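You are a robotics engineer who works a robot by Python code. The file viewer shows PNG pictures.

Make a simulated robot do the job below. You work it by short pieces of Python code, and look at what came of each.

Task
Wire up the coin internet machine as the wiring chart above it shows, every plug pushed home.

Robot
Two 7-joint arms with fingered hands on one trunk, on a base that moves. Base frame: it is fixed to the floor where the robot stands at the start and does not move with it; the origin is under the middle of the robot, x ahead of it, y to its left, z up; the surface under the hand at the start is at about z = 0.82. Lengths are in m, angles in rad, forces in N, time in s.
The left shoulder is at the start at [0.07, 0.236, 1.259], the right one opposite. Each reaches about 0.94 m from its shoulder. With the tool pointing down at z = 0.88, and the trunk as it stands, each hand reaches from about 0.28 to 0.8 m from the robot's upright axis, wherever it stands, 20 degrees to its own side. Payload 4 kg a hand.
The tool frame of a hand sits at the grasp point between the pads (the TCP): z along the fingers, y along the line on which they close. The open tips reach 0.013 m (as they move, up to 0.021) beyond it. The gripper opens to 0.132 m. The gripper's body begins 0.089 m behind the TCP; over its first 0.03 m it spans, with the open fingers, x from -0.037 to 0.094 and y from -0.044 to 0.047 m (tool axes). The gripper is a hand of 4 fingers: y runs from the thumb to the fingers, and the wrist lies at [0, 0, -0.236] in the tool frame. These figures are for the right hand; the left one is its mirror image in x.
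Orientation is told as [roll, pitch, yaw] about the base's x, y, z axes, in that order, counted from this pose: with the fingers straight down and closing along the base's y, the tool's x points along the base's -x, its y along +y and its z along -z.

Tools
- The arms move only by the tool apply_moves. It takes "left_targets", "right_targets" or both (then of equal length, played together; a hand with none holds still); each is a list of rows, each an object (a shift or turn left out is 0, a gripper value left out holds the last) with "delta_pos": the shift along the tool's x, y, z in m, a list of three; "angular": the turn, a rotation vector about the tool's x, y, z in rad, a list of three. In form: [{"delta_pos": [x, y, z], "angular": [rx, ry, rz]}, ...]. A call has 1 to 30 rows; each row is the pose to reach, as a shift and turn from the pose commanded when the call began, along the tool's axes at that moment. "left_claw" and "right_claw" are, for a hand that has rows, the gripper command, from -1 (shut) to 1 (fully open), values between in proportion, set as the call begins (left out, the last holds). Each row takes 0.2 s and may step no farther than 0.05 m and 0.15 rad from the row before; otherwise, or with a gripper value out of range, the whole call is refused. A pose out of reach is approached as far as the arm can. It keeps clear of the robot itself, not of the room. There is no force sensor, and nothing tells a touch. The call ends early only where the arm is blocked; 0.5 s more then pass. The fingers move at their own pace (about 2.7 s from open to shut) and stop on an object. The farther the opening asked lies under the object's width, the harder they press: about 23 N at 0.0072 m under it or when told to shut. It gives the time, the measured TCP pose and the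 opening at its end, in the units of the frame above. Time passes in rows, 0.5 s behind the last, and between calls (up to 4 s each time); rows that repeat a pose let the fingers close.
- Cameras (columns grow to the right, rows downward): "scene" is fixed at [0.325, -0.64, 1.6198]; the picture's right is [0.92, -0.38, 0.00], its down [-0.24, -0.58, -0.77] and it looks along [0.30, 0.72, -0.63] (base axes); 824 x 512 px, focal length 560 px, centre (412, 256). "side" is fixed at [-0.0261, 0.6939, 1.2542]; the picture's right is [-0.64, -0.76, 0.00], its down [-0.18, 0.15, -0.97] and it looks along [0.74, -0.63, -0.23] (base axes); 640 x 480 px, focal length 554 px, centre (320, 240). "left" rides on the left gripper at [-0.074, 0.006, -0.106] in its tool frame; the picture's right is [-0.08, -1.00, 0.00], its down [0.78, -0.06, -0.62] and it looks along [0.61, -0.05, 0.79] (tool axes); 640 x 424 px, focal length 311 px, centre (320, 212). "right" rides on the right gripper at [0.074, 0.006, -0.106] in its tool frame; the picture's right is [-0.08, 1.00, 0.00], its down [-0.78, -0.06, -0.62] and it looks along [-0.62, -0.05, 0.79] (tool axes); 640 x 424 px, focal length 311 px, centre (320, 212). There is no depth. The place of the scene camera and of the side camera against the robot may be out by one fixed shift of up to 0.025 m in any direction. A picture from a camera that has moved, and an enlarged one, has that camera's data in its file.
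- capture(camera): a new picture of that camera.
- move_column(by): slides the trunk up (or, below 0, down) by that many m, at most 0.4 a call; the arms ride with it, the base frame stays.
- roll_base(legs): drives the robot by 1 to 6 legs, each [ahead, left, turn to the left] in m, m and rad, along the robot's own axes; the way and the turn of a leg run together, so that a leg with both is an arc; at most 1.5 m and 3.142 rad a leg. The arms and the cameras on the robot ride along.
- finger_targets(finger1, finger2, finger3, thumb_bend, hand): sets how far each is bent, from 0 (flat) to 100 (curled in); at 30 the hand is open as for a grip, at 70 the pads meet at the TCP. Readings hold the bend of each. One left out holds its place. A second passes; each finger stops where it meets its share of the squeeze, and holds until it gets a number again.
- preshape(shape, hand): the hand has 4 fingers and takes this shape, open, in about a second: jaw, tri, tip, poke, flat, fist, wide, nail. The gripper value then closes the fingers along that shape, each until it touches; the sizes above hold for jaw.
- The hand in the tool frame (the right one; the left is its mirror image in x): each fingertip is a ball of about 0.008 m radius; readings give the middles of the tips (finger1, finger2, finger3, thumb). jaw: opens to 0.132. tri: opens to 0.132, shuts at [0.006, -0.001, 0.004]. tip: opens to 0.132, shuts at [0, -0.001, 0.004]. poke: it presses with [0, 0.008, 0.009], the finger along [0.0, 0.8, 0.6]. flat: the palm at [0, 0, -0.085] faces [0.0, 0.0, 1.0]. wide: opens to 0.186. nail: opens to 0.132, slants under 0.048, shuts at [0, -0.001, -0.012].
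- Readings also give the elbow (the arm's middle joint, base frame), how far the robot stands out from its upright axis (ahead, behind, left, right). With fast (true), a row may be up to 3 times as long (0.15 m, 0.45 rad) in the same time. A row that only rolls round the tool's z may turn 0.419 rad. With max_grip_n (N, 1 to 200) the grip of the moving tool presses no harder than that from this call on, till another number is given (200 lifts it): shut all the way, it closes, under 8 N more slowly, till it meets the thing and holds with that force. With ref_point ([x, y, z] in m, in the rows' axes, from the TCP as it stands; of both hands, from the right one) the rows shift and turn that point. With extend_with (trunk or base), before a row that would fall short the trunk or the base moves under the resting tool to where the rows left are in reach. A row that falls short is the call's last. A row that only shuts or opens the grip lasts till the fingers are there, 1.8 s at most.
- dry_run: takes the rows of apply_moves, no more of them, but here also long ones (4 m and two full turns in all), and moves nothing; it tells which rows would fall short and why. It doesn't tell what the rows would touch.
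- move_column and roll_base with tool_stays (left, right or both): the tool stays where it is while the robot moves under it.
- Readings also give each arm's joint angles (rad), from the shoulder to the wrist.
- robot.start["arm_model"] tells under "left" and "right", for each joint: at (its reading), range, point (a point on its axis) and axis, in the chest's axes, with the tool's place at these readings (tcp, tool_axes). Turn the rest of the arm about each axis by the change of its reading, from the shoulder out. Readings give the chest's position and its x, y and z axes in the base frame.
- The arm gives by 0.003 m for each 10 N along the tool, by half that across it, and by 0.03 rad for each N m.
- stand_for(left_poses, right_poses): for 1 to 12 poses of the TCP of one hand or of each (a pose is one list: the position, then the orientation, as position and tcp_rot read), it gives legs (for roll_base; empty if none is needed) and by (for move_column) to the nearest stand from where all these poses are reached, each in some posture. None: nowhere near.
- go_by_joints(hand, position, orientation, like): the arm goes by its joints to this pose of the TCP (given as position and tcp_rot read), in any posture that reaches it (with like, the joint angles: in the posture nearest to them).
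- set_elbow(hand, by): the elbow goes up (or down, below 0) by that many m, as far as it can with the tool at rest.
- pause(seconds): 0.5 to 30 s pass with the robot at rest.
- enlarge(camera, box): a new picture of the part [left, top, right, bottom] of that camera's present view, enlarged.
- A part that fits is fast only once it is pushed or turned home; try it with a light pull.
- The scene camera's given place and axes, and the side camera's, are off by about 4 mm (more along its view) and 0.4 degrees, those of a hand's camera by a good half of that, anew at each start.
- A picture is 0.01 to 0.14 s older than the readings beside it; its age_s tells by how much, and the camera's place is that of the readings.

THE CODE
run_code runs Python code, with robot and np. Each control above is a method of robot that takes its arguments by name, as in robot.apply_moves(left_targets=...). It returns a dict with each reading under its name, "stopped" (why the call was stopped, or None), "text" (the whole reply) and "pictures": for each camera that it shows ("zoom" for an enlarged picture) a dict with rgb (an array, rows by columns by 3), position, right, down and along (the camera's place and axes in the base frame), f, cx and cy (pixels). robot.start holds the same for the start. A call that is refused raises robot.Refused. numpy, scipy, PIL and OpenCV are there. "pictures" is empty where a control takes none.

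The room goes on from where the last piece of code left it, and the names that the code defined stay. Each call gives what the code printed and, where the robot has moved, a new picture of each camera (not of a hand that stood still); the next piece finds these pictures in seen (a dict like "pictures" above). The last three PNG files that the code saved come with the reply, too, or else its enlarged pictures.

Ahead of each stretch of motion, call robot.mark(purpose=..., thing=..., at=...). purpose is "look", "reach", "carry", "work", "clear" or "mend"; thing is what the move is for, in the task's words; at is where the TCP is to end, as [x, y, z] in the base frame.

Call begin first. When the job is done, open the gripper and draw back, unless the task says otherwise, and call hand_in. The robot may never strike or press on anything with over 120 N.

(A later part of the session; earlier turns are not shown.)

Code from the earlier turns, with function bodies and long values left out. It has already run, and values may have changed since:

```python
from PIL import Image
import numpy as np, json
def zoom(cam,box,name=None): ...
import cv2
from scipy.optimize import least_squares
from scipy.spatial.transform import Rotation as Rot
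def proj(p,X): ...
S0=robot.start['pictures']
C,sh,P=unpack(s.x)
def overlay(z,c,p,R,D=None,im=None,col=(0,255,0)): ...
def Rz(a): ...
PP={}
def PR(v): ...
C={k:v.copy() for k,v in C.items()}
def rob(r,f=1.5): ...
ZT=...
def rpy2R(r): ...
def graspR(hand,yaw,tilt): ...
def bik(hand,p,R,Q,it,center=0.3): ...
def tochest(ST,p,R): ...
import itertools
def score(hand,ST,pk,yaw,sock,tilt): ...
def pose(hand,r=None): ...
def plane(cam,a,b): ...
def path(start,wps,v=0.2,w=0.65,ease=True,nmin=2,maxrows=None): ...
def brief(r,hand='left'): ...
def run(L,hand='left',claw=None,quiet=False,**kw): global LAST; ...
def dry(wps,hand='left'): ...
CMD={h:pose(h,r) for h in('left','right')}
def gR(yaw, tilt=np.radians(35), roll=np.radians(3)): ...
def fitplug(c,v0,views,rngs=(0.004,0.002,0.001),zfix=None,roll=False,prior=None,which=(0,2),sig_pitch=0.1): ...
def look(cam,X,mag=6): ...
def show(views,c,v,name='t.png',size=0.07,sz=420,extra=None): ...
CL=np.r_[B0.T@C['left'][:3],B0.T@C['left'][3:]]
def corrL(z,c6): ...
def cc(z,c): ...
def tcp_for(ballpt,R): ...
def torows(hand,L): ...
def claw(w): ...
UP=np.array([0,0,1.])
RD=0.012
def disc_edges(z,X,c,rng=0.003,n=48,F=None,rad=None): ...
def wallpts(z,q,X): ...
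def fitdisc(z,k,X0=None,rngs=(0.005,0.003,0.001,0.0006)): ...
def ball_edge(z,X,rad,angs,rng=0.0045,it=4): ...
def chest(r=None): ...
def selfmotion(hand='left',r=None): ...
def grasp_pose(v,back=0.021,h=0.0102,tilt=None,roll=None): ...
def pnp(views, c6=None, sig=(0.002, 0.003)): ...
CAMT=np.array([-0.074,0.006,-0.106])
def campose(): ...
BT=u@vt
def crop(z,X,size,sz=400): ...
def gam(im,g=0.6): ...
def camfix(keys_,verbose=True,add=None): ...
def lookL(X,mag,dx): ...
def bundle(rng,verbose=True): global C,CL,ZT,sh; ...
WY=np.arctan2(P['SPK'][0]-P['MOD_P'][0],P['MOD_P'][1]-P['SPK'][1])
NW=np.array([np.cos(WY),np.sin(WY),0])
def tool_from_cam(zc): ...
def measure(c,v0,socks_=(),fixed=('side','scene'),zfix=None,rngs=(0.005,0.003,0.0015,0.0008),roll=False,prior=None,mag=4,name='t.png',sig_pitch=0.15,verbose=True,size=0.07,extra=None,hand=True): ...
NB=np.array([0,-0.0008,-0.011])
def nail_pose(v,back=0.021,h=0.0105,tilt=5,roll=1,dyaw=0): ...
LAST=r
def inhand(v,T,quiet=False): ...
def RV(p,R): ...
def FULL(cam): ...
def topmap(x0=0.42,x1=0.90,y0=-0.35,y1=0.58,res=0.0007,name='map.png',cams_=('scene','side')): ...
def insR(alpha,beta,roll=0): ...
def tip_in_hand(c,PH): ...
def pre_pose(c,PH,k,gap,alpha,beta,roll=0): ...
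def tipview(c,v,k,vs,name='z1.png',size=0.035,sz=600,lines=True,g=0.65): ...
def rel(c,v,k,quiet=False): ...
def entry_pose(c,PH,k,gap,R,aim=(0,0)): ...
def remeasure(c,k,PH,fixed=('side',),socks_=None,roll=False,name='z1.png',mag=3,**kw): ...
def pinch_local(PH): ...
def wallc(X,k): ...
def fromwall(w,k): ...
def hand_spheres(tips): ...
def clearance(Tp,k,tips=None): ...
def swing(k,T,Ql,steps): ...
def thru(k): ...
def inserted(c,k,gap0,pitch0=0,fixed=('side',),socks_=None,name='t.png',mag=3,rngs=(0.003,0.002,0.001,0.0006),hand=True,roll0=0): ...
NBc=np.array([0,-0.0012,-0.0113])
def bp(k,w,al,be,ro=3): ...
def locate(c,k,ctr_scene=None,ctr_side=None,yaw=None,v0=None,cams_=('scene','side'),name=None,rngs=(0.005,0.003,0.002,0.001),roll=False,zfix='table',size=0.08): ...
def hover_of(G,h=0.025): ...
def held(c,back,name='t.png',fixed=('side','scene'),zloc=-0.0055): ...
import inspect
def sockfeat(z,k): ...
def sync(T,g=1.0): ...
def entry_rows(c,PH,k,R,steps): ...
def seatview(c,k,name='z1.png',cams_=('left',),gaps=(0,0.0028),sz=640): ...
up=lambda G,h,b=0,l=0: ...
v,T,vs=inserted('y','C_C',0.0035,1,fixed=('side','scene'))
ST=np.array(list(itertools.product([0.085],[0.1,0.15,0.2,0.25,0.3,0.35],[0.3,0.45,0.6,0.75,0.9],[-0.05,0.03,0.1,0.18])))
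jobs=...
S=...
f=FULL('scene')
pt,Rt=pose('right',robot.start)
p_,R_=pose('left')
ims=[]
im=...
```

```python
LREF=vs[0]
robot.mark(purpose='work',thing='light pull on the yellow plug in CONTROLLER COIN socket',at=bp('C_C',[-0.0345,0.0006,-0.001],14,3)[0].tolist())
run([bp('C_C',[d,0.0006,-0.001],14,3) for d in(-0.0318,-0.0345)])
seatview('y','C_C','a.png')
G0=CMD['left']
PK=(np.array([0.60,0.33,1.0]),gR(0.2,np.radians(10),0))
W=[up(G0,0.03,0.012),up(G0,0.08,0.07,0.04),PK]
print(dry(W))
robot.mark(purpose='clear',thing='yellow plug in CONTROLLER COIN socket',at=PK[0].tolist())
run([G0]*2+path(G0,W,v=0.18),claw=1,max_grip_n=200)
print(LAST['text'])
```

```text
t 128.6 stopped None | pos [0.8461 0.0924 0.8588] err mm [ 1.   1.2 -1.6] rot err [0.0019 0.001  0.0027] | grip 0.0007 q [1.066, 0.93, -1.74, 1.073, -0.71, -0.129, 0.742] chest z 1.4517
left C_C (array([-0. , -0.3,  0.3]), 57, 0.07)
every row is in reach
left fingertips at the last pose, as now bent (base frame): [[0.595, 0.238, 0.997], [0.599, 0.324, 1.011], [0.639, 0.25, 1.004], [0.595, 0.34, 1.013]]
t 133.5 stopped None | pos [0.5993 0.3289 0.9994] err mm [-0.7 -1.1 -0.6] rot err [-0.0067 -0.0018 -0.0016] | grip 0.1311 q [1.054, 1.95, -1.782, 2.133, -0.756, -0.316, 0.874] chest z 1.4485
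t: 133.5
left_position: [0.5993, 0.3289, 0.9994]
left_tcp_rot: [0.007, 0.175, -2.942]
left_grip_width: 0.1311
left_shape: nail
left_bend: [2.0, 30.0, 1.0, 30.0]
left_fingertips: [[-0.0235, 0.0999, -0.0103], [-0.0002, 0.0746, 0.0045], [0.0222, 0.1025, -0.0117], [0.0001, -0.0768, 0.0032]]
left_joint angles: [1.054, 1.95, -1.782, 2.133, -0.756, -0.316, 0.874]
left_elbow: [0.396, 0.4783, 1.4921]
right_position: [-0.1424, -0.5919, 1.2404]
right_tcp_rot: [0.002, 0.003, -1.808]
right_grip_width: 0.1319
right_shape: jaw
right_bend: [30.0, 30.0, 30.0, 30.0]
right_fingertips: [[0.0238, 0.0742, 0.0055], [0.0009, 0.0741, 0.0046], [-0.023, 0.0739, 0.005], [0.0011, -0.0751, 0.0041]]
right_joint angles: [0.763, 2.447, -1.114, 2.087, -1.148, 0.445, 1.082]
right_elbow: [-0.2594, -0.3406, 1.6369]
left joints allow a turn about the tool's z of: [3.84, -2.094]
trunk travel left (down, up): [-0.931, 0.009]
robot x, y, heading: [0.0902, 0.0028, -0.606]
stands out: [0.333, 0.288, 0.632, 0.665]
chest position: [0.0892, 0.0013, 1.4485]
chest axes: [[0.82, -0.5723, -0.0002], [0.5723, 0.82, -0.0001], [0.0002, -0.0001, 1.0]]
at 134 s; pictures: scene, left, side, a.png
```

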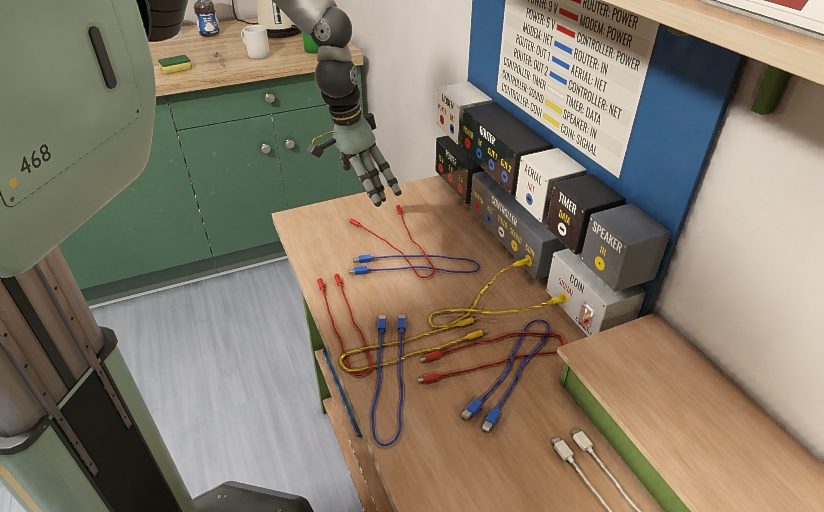

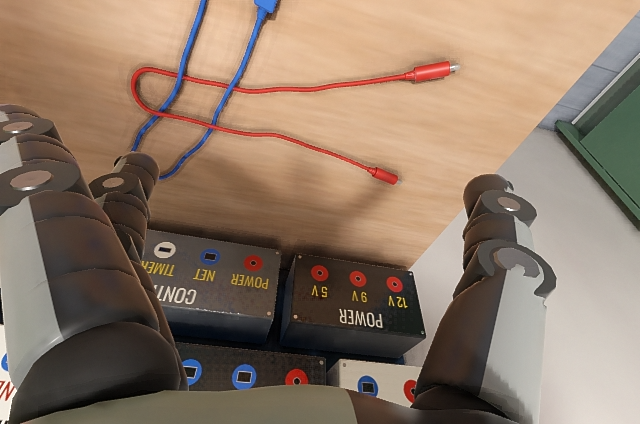

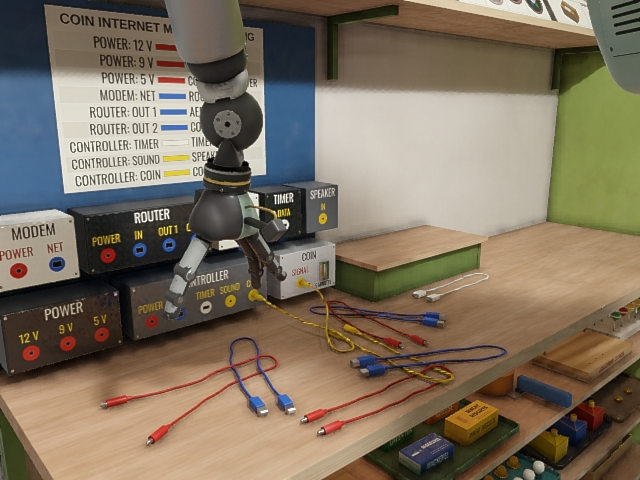

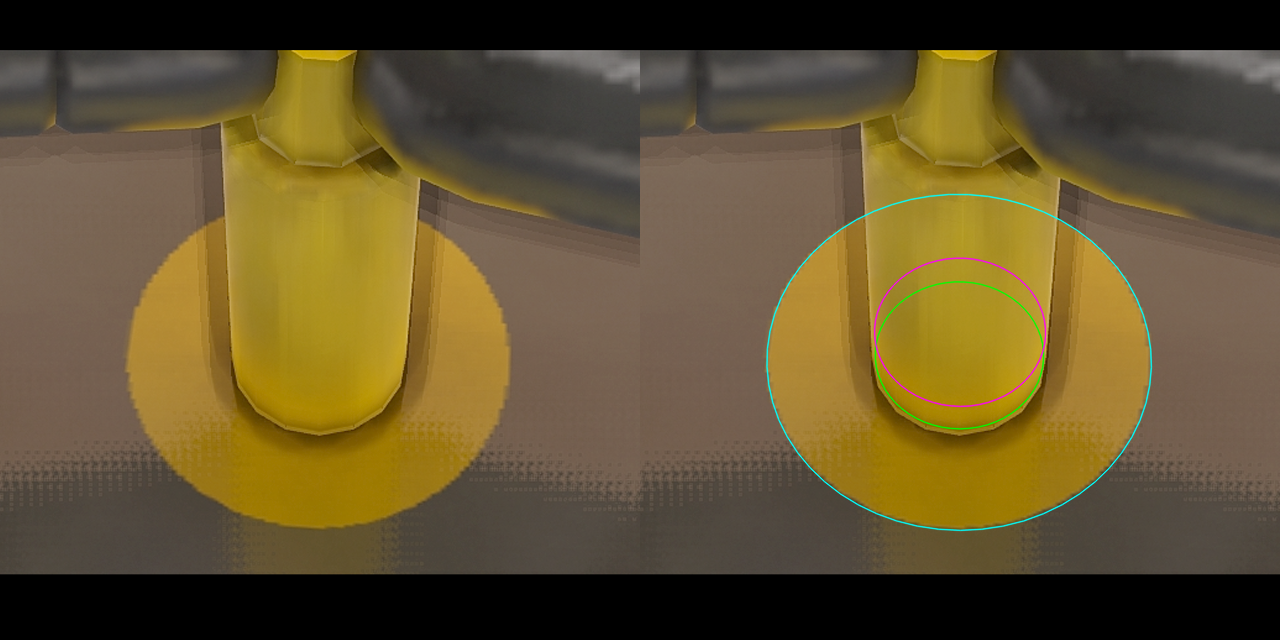

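```python
def legs_to(cur,pts):
    out=[];x,y,h=cur
    for X,Y,Hh in pts:
        th=Hh-h;s=np.sinc(th/2/np.pi);m=(h+Hh)/2;d=Rz(-m)[:2,:2]@np.array([X-x,Y-y])/s
        out.append([float(d[0]),float(d[1]),float(th)]);x,y,h=X,Y,Hh
    return out
legs=legs_to(LAST['robot x, y, heading'],[(0.07,0.085,0.1),(0.085,0.17,0.8)]);print(legs)
robot.mark(purpose='reach',thing='white lead',at=[0.635,-0.158,1.24])
r=robot.roll_base(legs=legs);LAST=r;print(r['text'])
```

```text
[[-0.040978151993534113, 0.07609756895834041, 0.706], [0.05152430707640494, 0.07146365974968152, 0.7000000000000001]]
t: 137.9
left_position: [-0.1572, 0.7238, 1.0009]
left_tcp_rot: [0.006, 0.175, -1.533]
left_grip_width: 0.1311
left_shape: nail
left_bend: [2.0, 30.0, 1.0, 30.0]
left_fingertips: [[-0.0235, 0.0999, -0.0103], [-0.0002, 0.0746, 0.0045], [0.0222, 0.1025, -0.0117], [0.0001, -0.0768, 0.0032]]
left_joint angles: [1.054, 1.95, -1.782, 2.135, -0.756, -0.316, 0.874]
left_elbow: [-0.3408, 0.55, 1.4916]
right_position: [0.6325, -0.1556, 1.2399]
right_tcp_rot: [0.003, 0.003, -0.401]
right_grip_width: 0.1319
right_shape: jaw
right_bend: [30.0, 30.0, 30.0, 30.0]
right_fingertips: [[0.0238, 0.0742, 0.0055], [0.0009, 0.0741, 0.0046], [-0.023, 0.0739, 0.005], [0.0011, -0.0751, 0.0041]]
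right_joint angles: [0.763, 2.447, -1.114, 2.089, -1.148, 0.445, 1.082]
right_elbow: [0.3639, -0.2314, 1.6388]
trunk travel left (down, up): [-0.928, 0.012]
robot x, y, heading: [0.0864, 0.169, 0.798]
stands out: [0.332, 0.288, 0.631, 0.666]
chest position: [0.0849, 0.1668, 1.4485]
chest axes: [[0.6967, 0.7174, 0.0], [-0.7174, 0.6967, 0.0004], [0.0002, -0.0003, 1.0]]
at 138 s; pictures: scene, right, left, side
```

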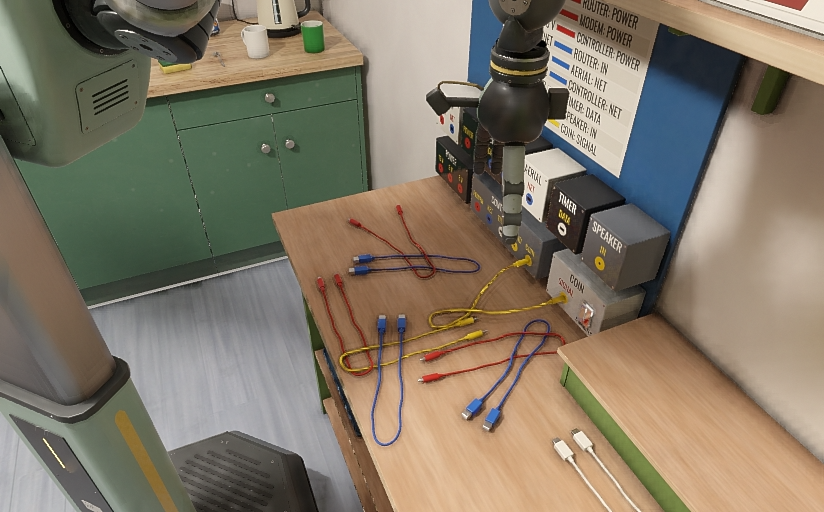

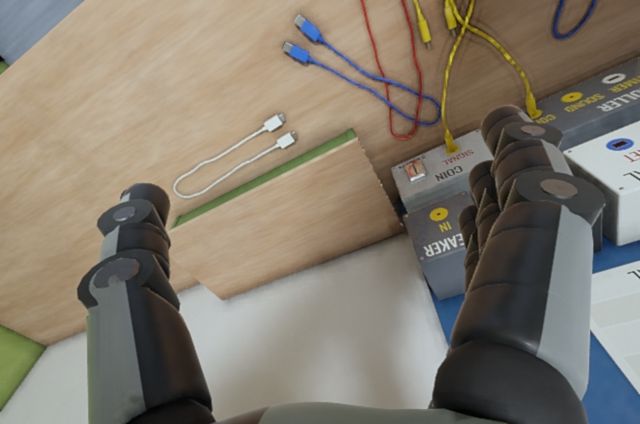

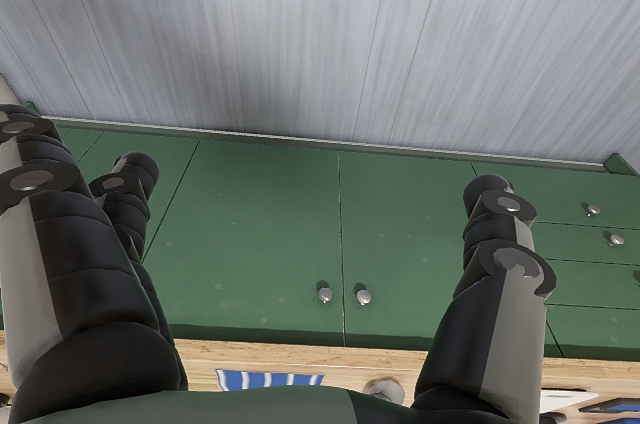

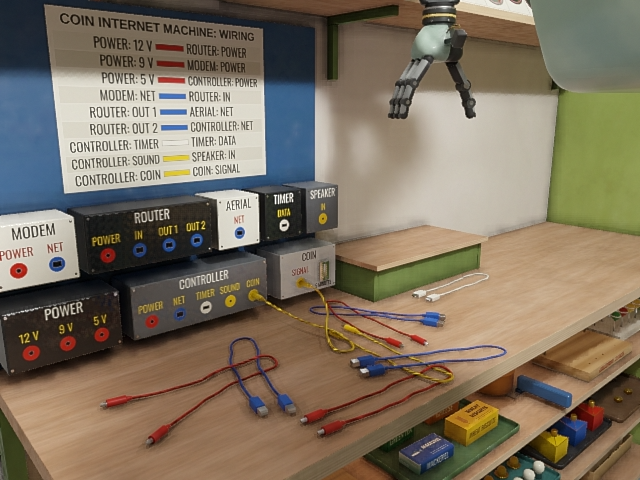

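```python
import linecache
def redefine(name,subs):
    src=SRC[name]
    for a_,b_ in subs: src=src.replace(a_,b_)
    fn='<r_%s>'%name;linecache.cache[fn]=(len(src),None,src.splitlines(True),fn);exec(compile(src,fn,'exec'),globals())
names_=['look','lookL','measure','held','remeasure','tipview','swing','clearance','seatview','sync','cc','dry','run','brief','hand_spheres']
SRC={n:inspect.getsource(globals()[n]) for n in names_}
LEFTCAL=dict(CL=CL.copy(),CAMT=CAMT.copy(),BT=BT.copy(),NB=NB.copy(),NBc=NBc.copy())
HAND='right';DV=np.diag([-1.,-1,1]);MY=np.diag([1.,-1,1])
for n in names_:
    redefine(n,[("LAST['left_fingertips']","np.array(LAST['right_fingertips'])@DV"),("'left'","'right'"),("-0.0014","0.0014"),("[t[0],0.035,","[t[0],-0.035,")])
def pose(hand='right',r=None):
    r=LAST if r is None else r;R=rpy2R(r[hand+'_tcp_rot'])
    return np.array(r[hand+'_position'],float),(R@DV if hand=='right' else R)
_torows0=torows
def torows(hand,L):
    o=_torows0(hand,L)
    return o if hand=='left' else [{a:(DV@np.array(b)).tolist() for a,b in r.items()} for r in o]
def gR(yaw,tilt=0.1,roll=0.0):
    d=np.array([np.cos(yaw),np.sin(yaw),0]);return Rot.from_rotvec(roll*d).as_matrix()@graspR('left',yaw,tilt)
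def insR(alpha,beta,roll=0): return gR(WY+np.radians(beta),np.radians(alpha),np.radians(roll))
NB=MY@LEFTCAL['NB'];NBc=MY@LEFTCAL['NBc'];CAMT=MY@LEFTCAL['CAMT']
BT=MY@LEFTCAL['BT'];BT[:,0]*=-1
CL=np.zeros(6);CMD={h:pose(h) for h in('left','right')}
b=robot.capture(camera='right')['pictures']['right'];pt,Rt=pose('right')
print(Rt.T@(b['position']-pt),CAMT);print(Rt.T@np.c_[b['right'],b['down'],b['along']]);print(BT)
CALV=[]
for k in('SPK','COIN','C_S','C_T','AER'):
    z=look('right',P[k],6);f=fitdisc(z,k,rngs=(0.006,0.004,0.002,0.001))
    print(k,None if f is None else (np.round(wallc(f[0],k)*1000,1),f[1],len(f[2]),f[3]))
    if f is not None and len(f[2])>30: CALV.append((k,z['raw'],f[2]))
ims=[locate('w',k,v0=PP[k],cams_=('scene','side'),roll=False) for k in('Wa','Wb')]
z=look('right',PP['Wb'][:3],6);im=overlay(z,'w',*PR(PP['Wa']));im=overlay(z,'w',*PR(PP['Wb']),im=im)
Image.fromarray(np.vstack(ims)).save('a.png');Image.fromarray(im).save('b.png')
```

```text
[-0.0732 -0.005  -0.1063] [-0.074 -0.006 -0.106]
[[ 0.077   0.7851  0.6146]
 [-0.9971  0.0596  0.049 ]
 [ 0.002  -0.6165  0.7873]]
[[ 0.0778  0.7856  0.6138]
 [-0.997   0.0611  0.0481]
 [ 0.0003 -0.6157  0.788 ]]
SPK (array([ 0. , -2.6,  0.1]), np.float64(0.012125379066315), 72, 6.90767278986682e-05)
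COIN (array([ 0. , -3.3, -0.1]), np.float64(0.012017203566500332), 61, 4.1712541676278515e-05)
C_S (array([-0. , -3.4, -1.4]), np.float64(0.012257879348485873), 72, 4.51623778187345e-05)
C_T (array([-0. , -3.4, -1.7]), np.float64(0.012029185151512812), 72, 3.203033634269062e-05)
AER (array([ 0. , -2.7, -1.5]), np.float64(0.011899411516882815), 72, 3.069859688803027e-05)
Wa [ 0.7522 -0.2713  0.8248] [93.7  0.2 -0. ] [(78, 0.04), (33, 0.06)]
Wb [ 0.7142 -0.2738  0.8249] [93.8  0.1  0. ] [(76, 0.03), (37, 0.05)]
at 138 s; pictures: a.png, b.png
```

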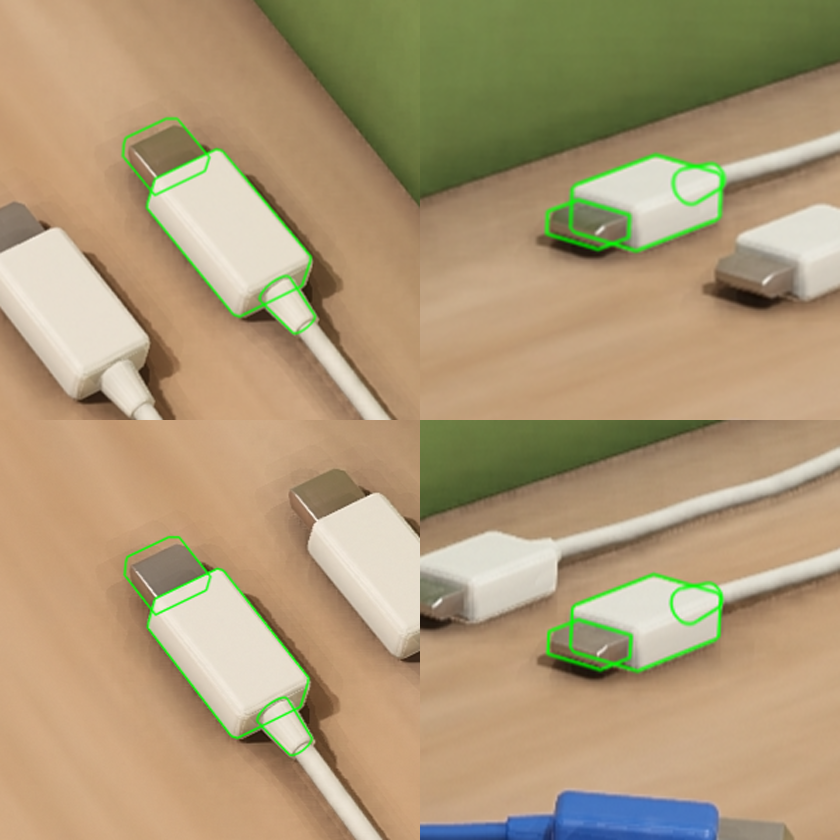

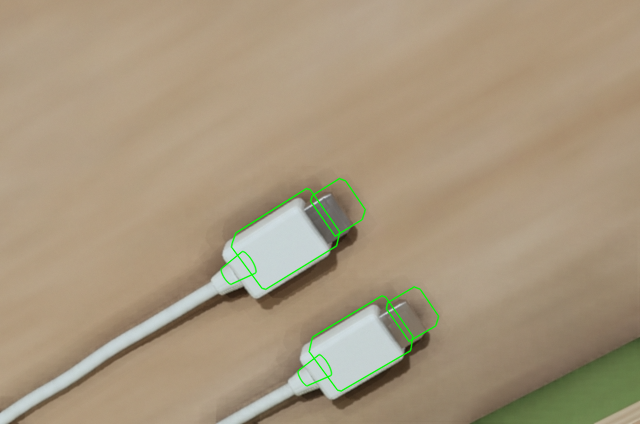

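```python
zl=zoom('left',[440,160,600,320]);zr=zoom('right',[40,160,200,320])
print(zl['rgb'].shape,zl['f'],zl['cx'],zl['cy'],zr['f'],zr['cx'],zr['cy'])
A_=gam(zl['rgb'][:,::-1].copy(),0.6);B_=gam(zr['rgb'],0.6)
Image.fromarray(cv2.resize(np.hstack([A_,B_]),None,fx=2,fy=2,interpolation=cv2.INTER_CUBIC)).save('a.png')
print(LAST['left_fingertips'][3],LAST['right_fingertips'][3])
```

```text
(424, 640, 3) 823.3 -208.0 137.8 823.3 848.0 137.8
[0.0001, -0.0768, 0.0032] [0.0011, -0.0751, 0.0041]
at 138 s; pictures: none, as the robot has not moved
```

View a.png

```text
The path a.png is not an absolute path, it should start with `/`. Maybe you meant /a.png?
```

```python
Image.fromarray(cv2.resize(np.hstack([A_[:,130:520],B_[:,130:520]]),None,fx=2,fy=2,interpolation=cv2.INTER_CUBIC)).save('c.png')
```

```text
at 138 s; pictures: c.png
```

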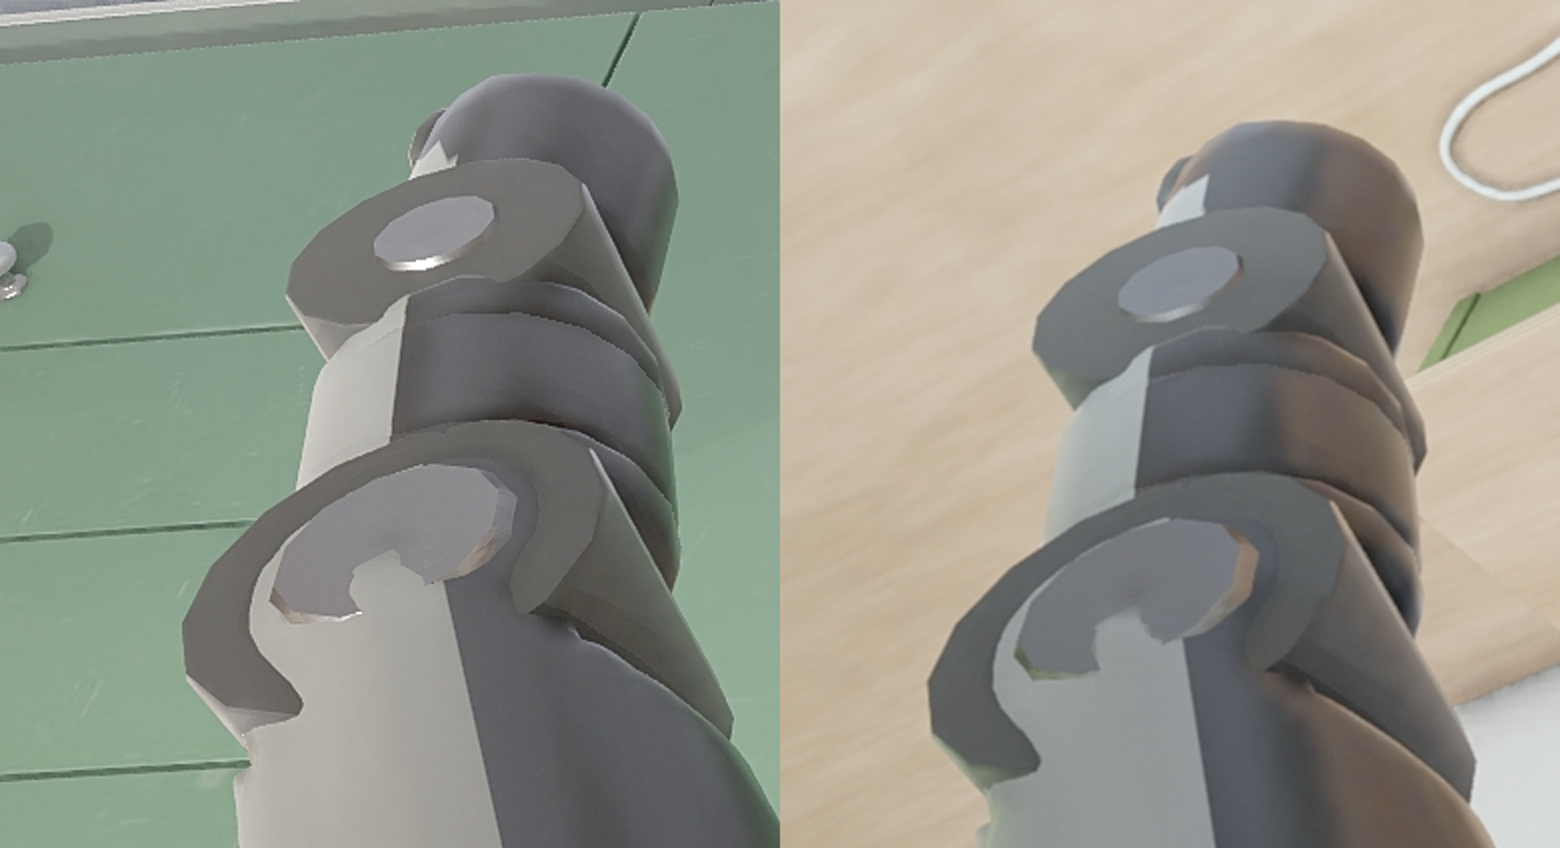

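```python
Lf=S0['left']['rgb'][:,::-1].copy();Rf=b['rgb']
def gm(im):
    g=cv2.GaussianBlur(np.log(im.astype(np.float32).mean(2)+15),(0,0),1.0);g=cv2.resize(g,None,fx=4,fy=4,interpolation=cv2.INTER_CUBIC)
    return np.sqrt(np.hypot(cv2.Sobel(g,cv2.CV_32F,1,0),cv2.Sobel(g,cv2.CV_32F,0,1)))
GL,GR_=gm(Lf),gm(Rf);MT=[]
vis=np.hstack([Lf,Rf]).copy()
for (u,w,hw,hh,dep) in((124,212,20,9,0.115),(115,270,28,14,0.095),(531,132,20,8,0.103),(557,190,30,12,0.083)):
    t=GR_[4*(w-hh):4*(w+hh),4*(u-hw):4*(u+hw)];s=GL[4*(w-hh-22):4*(w+hh+22),4*(u-hw-22):4*(u+hw+22)]
    m=cv2.matchTemplate(s,t,cv2.TM_CCOEFF_NORMED);j,i=np.unravel_index(m.argmax(),m.shape);d=np.array([i,j])/4-22
    print((u,w),'left-flipped at +',d,m.max());MT.append((np.array([u,w])+d,np.array([u,w],float),dep))
    cv2.drawMarker(vis,(int(u+d[0]),int(w+d[1])),(0,255,0),0,7);cv2.drawMarker(vis,(640+u,w),(0,255,0),0,7)
Image.fromarray(gam(vis,0.7)).save('a.png')
```

```text
(124, 212) left-flipped at + [  7. -10.] 0.87267065
(115, 270) left-flipped at + [  9.   -11.25] 0.80356425
(531, 132) left-flipped at + [ 18.   -11.75] 0.8060035
(557, 190) left-flipped at + [ 22.   -14.75] 0.73745143
at 138 s; pictures: a.png
```

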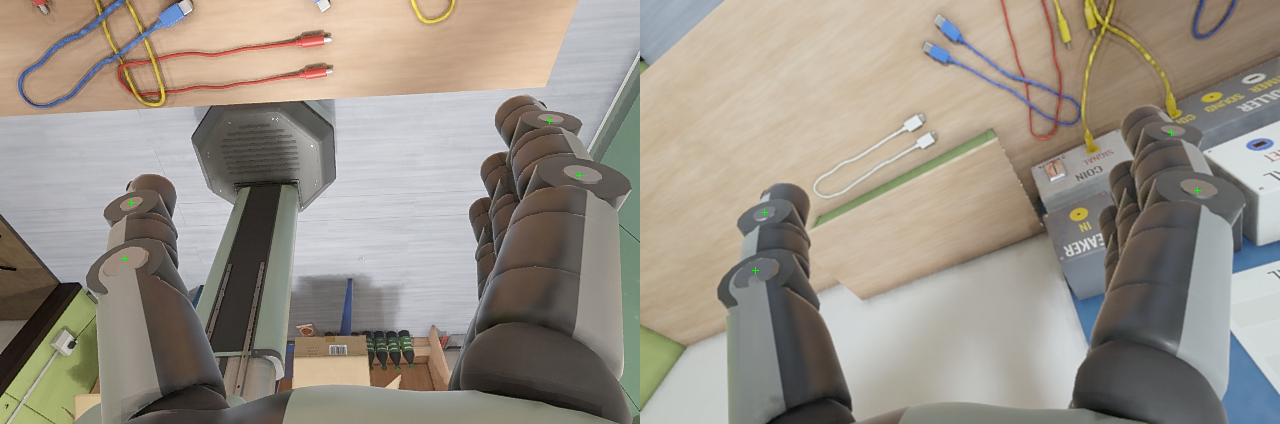

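```python
nom=dict(position=CAMT,right=BT[:,0],down=BT[:,1],along=BT[:,2],f=311.,cx=320.,cy=212.)
CLm=LEFTCAL['CL']*np.array([-1,1,1,1,-1,-1]);zm=corrL(nom,CLm);XF=[]
for (ul,ur,_),xp in zip(MT,(-0.009,-0.011,-0.032,-0.033)):
    D=zm['along']+zm['right']*(ul[0]-320)/311+zm['down']*(ul[1]-212)/311;XF.append(zm['position']+D*(xp-zm['position'][0])/D[0])
XF=np.array(XF);print(XF)
zW=look('right',PP['Wb'][:3],6);PV_=[]
for k in('Wa','Wb'):
    vv,_=fitplug('w',PP[k],[zW],rngs=(0.005,0.003,0.001),zfix=ZT+0.0048);print(vv[:3]-PP[k][:3],_)
    PV_.append((PP[k][:3]-PR(PP[k])[1][:,0]*0.013,proj(zW,vv[:3]-PR(vv)[1][:,0]*0.013)))
def rs(x):
    r=[((proj(corrL(nom,x[:6]),XF)-np.array([m[1] for m in MT]))/0.9).ravel(),x[:3]/0.003,x[3:6]/0.004,x[6:9]/0.0007,x[9:]/0.0012]
    for k,z,q in CALV:
        e=np.linalg.norm(wallpts(corrL(z,x[:6]+x[6:]),q[::6],P[k]),axis=1);r.append(rob((e-e.mean()*0.9-RD*0.1)/0.0008))
    for X,q in PV_: r.append((proj(corrL(zW['raw'],x[:6]+x[6:]),X)-q)/2.0)
    return np.concatenate(r)
s=least_squares(rs,np.zeros(12),x_scale=1e-3);print(np.round(s.x*1000,2),np.round(s.fun[:8],2),np.round(s.fun[-4:],2))
CL=s.x[:6].copy()
```

```text
[[-0.009   0.072  -0.0134]
 [-0.011   0.0573 -0.0453]
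 [-0.032  -0.0676 -0.0192]
 [-0.033  -0.0561 -0.0502]]
[ 0.0014 -0.004  -0.001 ] [(68, 0.13)]
[ 0.0014 -0.004  -0.0013] [(68, 0.15)]
[ 1.3  -0.42 -1.14  2.86  2.04  3.73 -0.1   0.03  0.07  0.09 -0.02 -0.04] [-0.25 -0.4   0.06 -0.02  1.45  0.22 -0.9   0.06] [ 0.28 -0.07  0.13 -0.06]
at 138 s; pictures: 805_zoom.png
```

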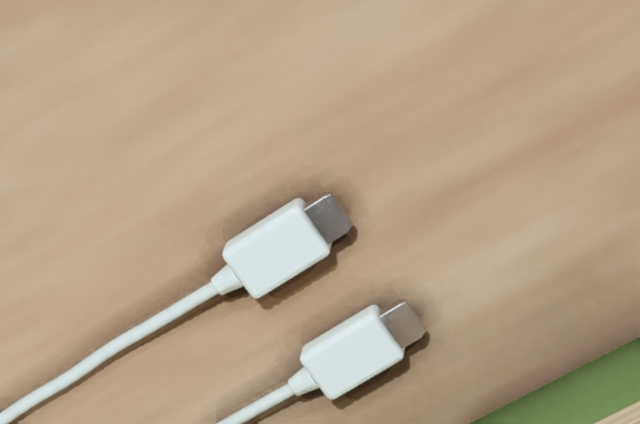

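```python
vW=PP['Wb'].copy();G=nail_pose(vW,back=0.022,tilt=3,roll=0)
side_=np.array([-np.sin(vW[3]),np.cos(vW[3]),0])  # plug's left
Hv=(G[0]+side_*0.019+UP*0.05,G[1]);print(Hv[0])
p0,R0=CMD['right'];mid=(np.array([0.66,-0.25,1.05]),gR(np.radians(40),0.03,0))
print(dry([mid,Hv,(Hv[0]-UP*0.05,Hv[1])]))
stc=np.array([[0.0864,0.169,0.798,0.19]])
for seed in([1.4,0.5,-1.8,1.2,-0.8,-0.3,0.5],[0.7,0.4,-0.7,1.3,-0.3,-1.1,-0.3],LAST['right_joint angles']):
    print(np.round(np.r_[bik('right',*tochest(stc,Hv[0],Hv[1]@DV),np.array([seed],float),30)[0][0]],2),np.round(bik('right',*tochest(stc,P['C_T']-NW*0.04,insR(7,0)@DV),np.array([seed],float),30)[0][0],2))
```

```text
[ 0.6959 -0.2965  0.8696]
every row is in reach
right fingertips at the last pose, as now bent (base frame): [[0.625, -0.326, 0.813], [0.623, -0.303, 0.814], [0.622, -0.28, 0.816], [0.772, -0.293, 0.815]]
[ 0.39  1.56 -1.91  1.1  -0.02  0.5  -0.84] [ 1.13  0.89 -1.75  0.99 -0.91 -0.06  0.92]
[-0.81  1.1   0.42  0.87 -1.04  0.08 -1.81] [ 0.38  0.41  0.33  1.01 -0.85 -1.32 -0.41]
[ 0.31  1.56 -1.83  1.1  -0.02  0.5  -0.84] [ 0.88  0.88 -1.22  0.93 -1.06 -0.29  0.68]
at 138 s; pictures: scene, side
```

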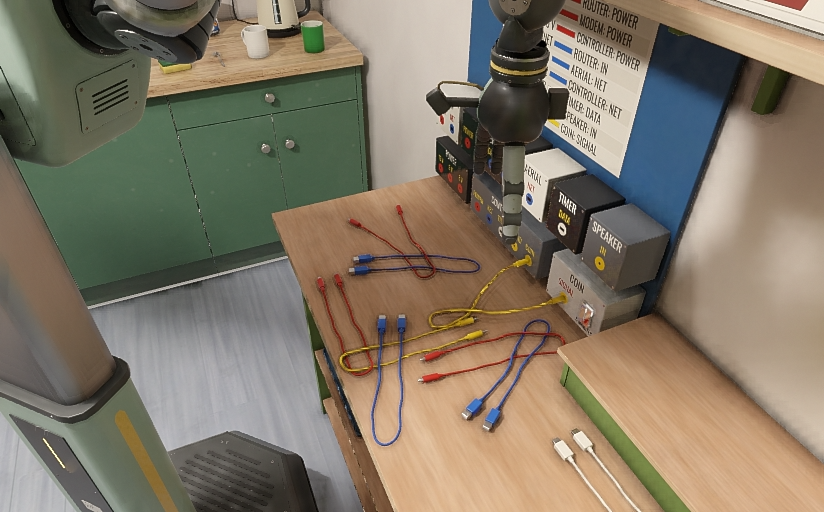

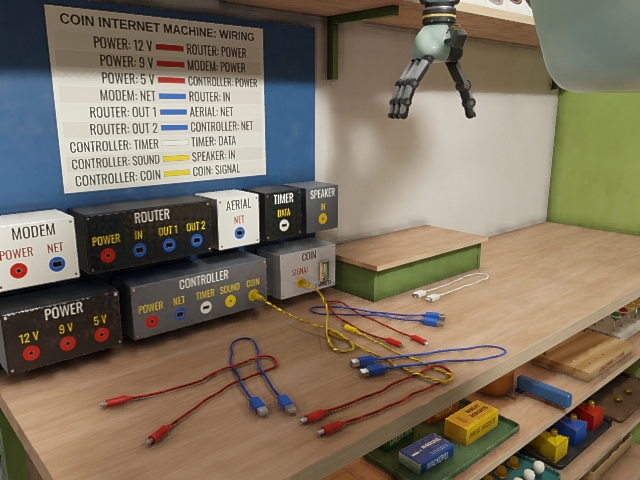

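```python
robot.mark(purpose='reach',thing='white lead, first plug',at=(Hv[0]-UP*0.05).tolist())
r=robot.preshape(shape='nail',hand='right');LAST=r
Hv=(G[0]+side_*0.021+UP*0.045,G[1])
run(path(CMD['right'],[mid,(Hv[0]+UP*0.06+side_*0.005,gR(vW[3]-0.15,0.05,0)),Hv],v=0.22,w=0.7),claw=claw(0.06),max_grip_n=200)
print(LAST['right_fingertips'],LAST['right_bend'],LAST['right_elbow'])
v,T,vs=measure('w',PP['Wb'],(),('scene','side'),zfix=ZT+0.0048,mag=3)
```

```text
t 143.4 stopped None | pos [ 0.6961 -0.2988  0.8667] err mm [ 2.2 -2.1  2.1] rot err [-0.0026  0.0038 -0.0007] | grip 0.0596 q [0.499, 1.536, -2.061, 1.066, 0.026, 0.513, -0.808] chest z 1.4494
[[0.0236, 0.0982, -0.0077], [0.0001, 0.0381, -0.0033], [-0.0229, 0.0995, -0.0091], [-0.0004, -0.0401, -0.0045]] [4.0, 54.0, 4.0, 42.0] [0.5549, -0.1809, 1.407]
plug [ 0.714  -0.2735  0.8251] [94.2 -0.6  0. ] [('right', 66, 0.04), ('scene', 29, 0.06), ('side', 36, 0.09)] sockets []
tcp [ 0.6972 -0.2996  0.866 ] vs cmd mm [ 3.3 -2.9  1.4] [-0.0027  0.0031 -0.0012]
at 143 s; pictures: scene, right, side, t.png
```

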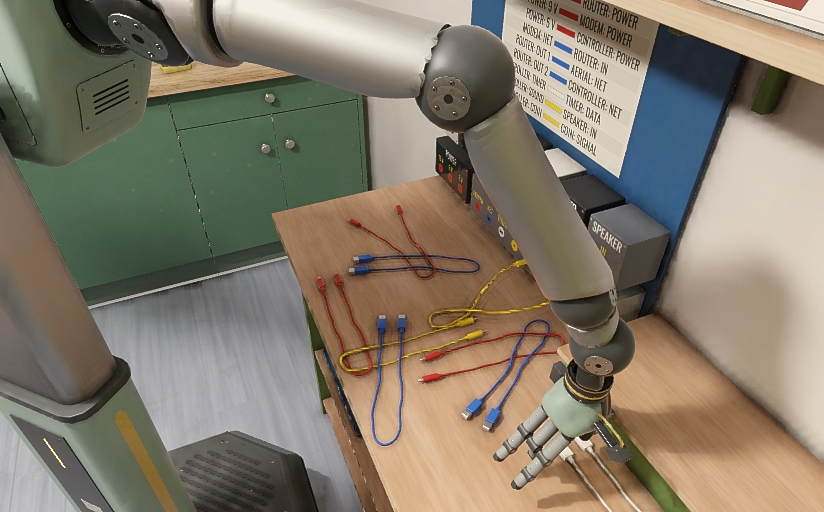

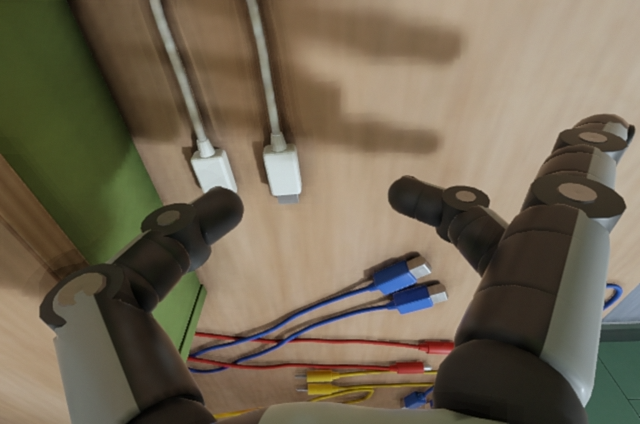

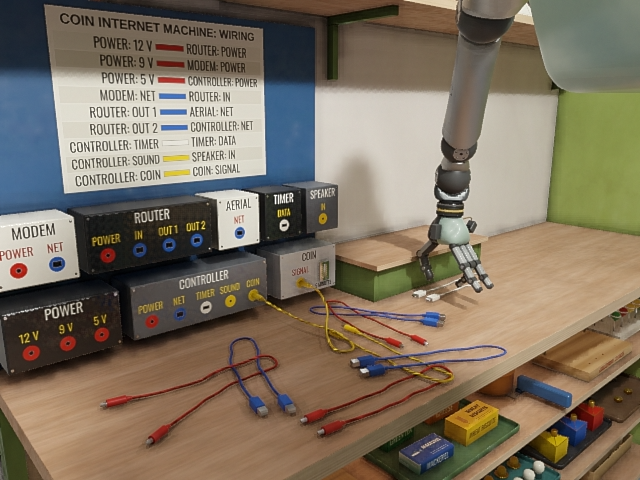

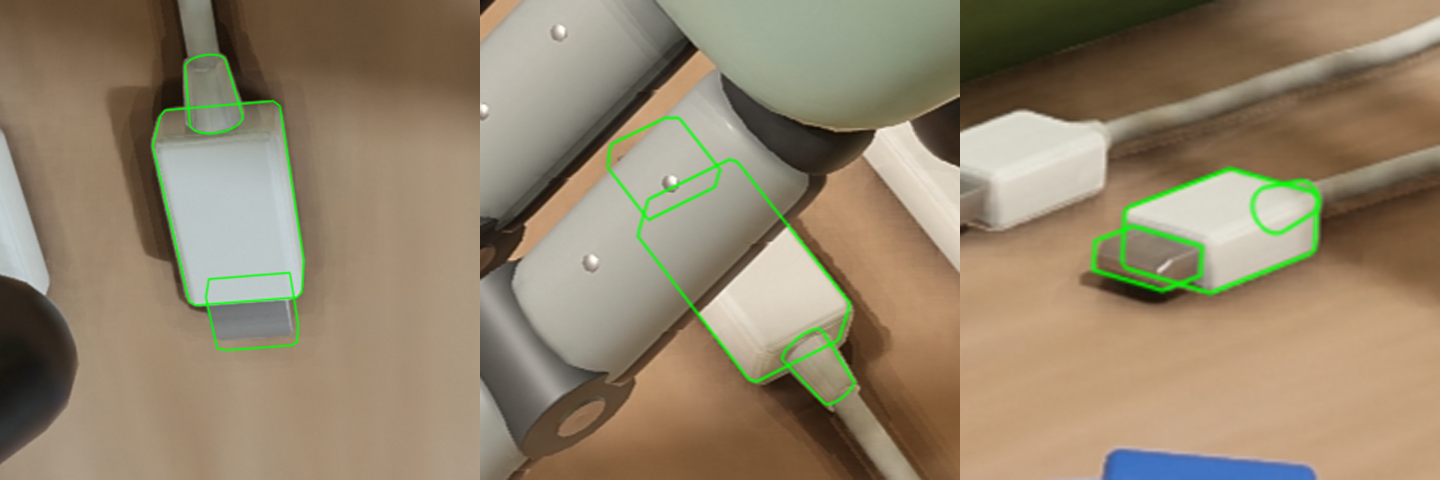

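```python
sync(T,0.8);vW=v.copy()
def ballpose(v,back,lat,h,zb,tilt=3,roll=0,dyaw=0):
    """hand pose with the middle between the two tips lat to the plug's left, back behind its shoulder, h over the bench; zb: tips' z in the tool"""
    p,R=PR(v);Rg=gR(v[3]+np.radians(dyaw),np.radians(tilt),np.radians(roll));l=np.array([-np.sin(v[3]),np.cos(v[3]),0])
    g=p-R[:,0]*back+l*lat;g[2]=ZT+h
    return g-Rg@np.array([0,0.001,zb]),Rg
lat0=0.0391-0.0180
G1=ballpose(vW,0.021,lat0,0.0096,-0.004)
run(path(CMD['right'],[up(G1,0.02),G1],v=0.07))
L=[ballpose(vW,0.021,lat0+d,0.0096,zb) for d,zb in((0.007,-0.0062),(0.012,-0.0088),(0.013,-0.0105))]
run(L,claw=claw(0.027))
print(LAST['right_fingertips'],LAST['right_bend'])
v0=vW.copy();v0[:3]+=side_*0.028
v,T,vs=measure('w',v0,(),('scene','side'),zfix=ZT+0.0048,mag=3,rngs=(0.006,0.004,0.002,0.001));PH=inhand(v,T)
```

```text
t 144.9 stopped None | pos [ 0.6934 -0.2945  0.8274] err mm [-0.1  1.3  1.7] rot err [ 0.0022 -0.0078  0.0006] | grip 0.0596 q [0.377, 1.403, -2.066, 0.932, 0.182, 0.51, -0.682] chest z 1.4488
t 146.0 stopped None | pos [ 0.6792 -0.2946  0.8196] err mm [-1.4  1.9  0.4] rot err [0.0026 0.0002 0.0021] | grip 0.0308 q [0.351, 1.398, -2.066, 0.953, 0.202, 0.483, -0.675] chest z 1.4489
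[[0.0229, 0.0991, -0.0087], [-0.0006, 0.0225, -0.0113], [-0.0233, 0.0989, -0.0089], [-0.0005, -0.0248, -0.0133]] [4.0, 67.0, 3.0, 50.0]
plug [ 0.6857 -0.274   0.8289] [ 89.5 -19.5   0. ] [('right', 21, 0.25), ('scene', 13, 0.28), ('side', 13, 0.13)] sockets []
tcp [ 0.6785 -0.2931  0.8206] vs cmd mm [-2.   3.4  1.4] [0.0037 0.0014 0.0024]
in hand: shoulder [18.9  8.6 -7.3] axis at pinch (y,z) mm [ 7.  -1.7] nose-down -16.4 yaw(to fingers) 4.8
at 146 s; pictures: scene, right, side, t.png
```

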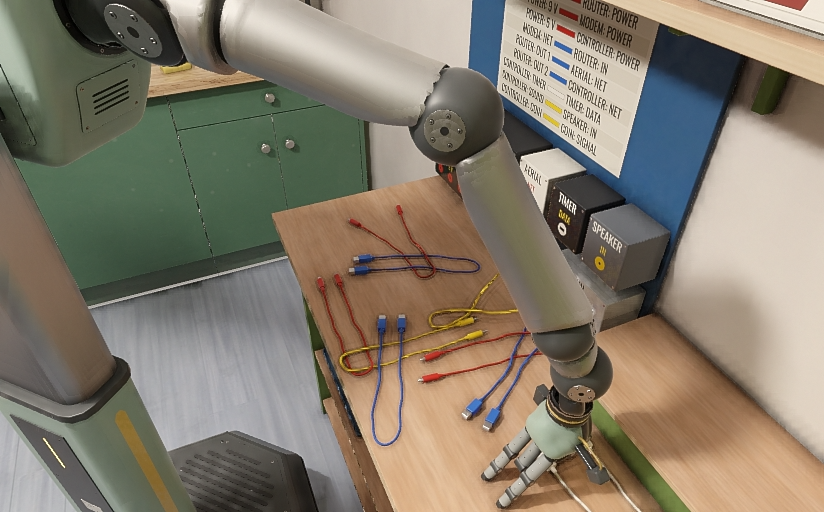

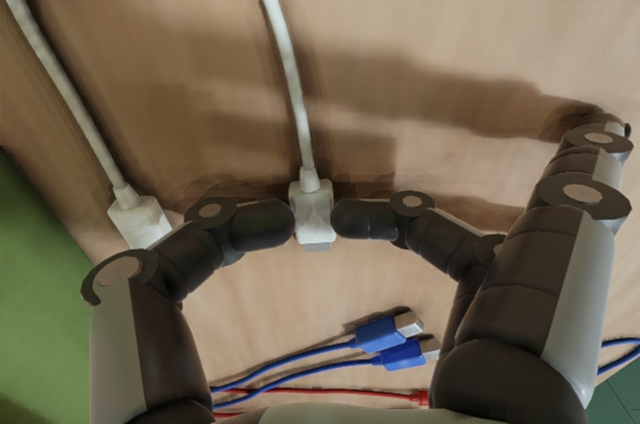

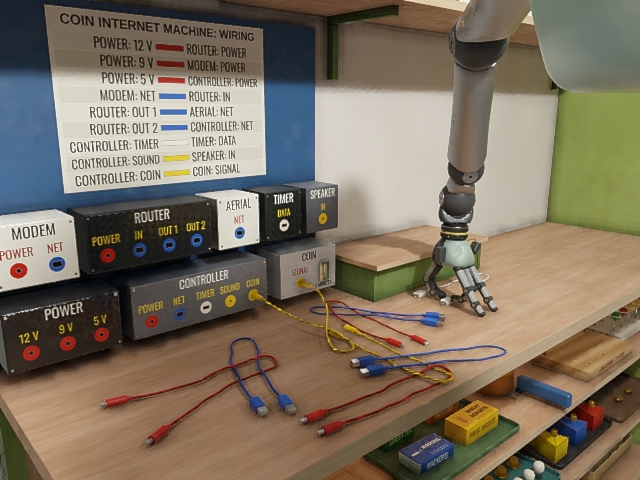

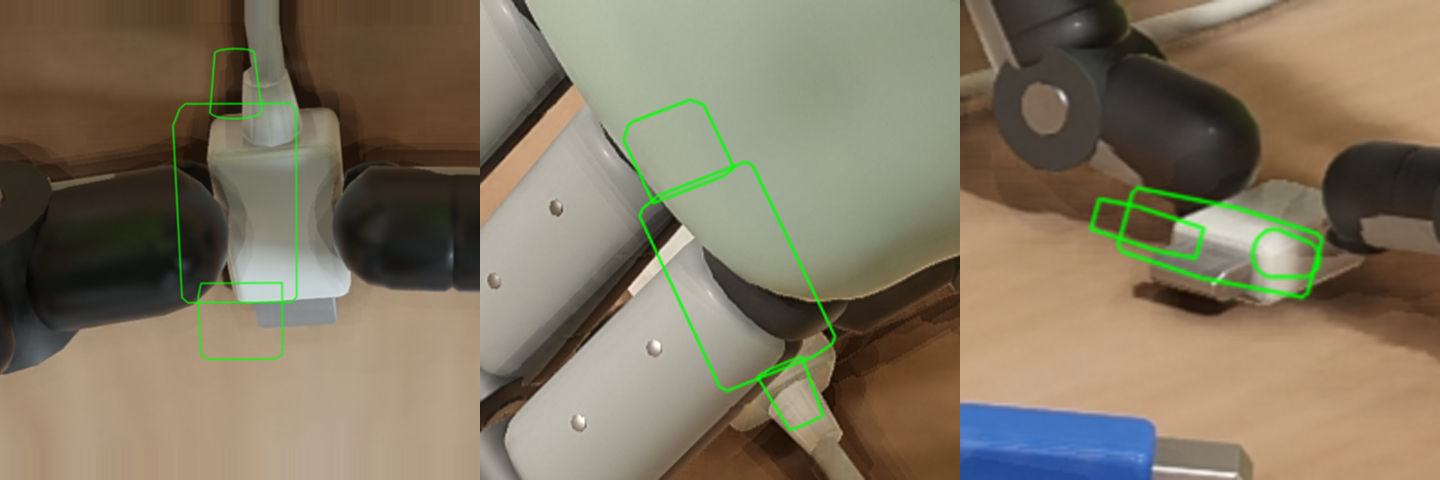

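```python
r=robot.capture(camera='right');print(r['text'])
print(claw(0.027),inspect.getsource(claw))
z=look('right',CMD['right'][0]+UP*0.008,3);Image.fromarray(cv2.resize(gam(z['rgb'],0.55),None,fx=2,fy=2,interpolation=cv2.INTER_CUBIC)).save('a.png')
Image.fromarray(np.hstack([cv2.resize(gam(look(c_,CMD['right'][0]+UP*0.008,6)['rgb'],0.6),(800,560)) for c_ in('side','scene')])).save('b.png')
```

```text
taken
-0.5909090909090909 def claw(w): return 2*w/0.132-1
at 146 s; pictures: a.png, b.png
```

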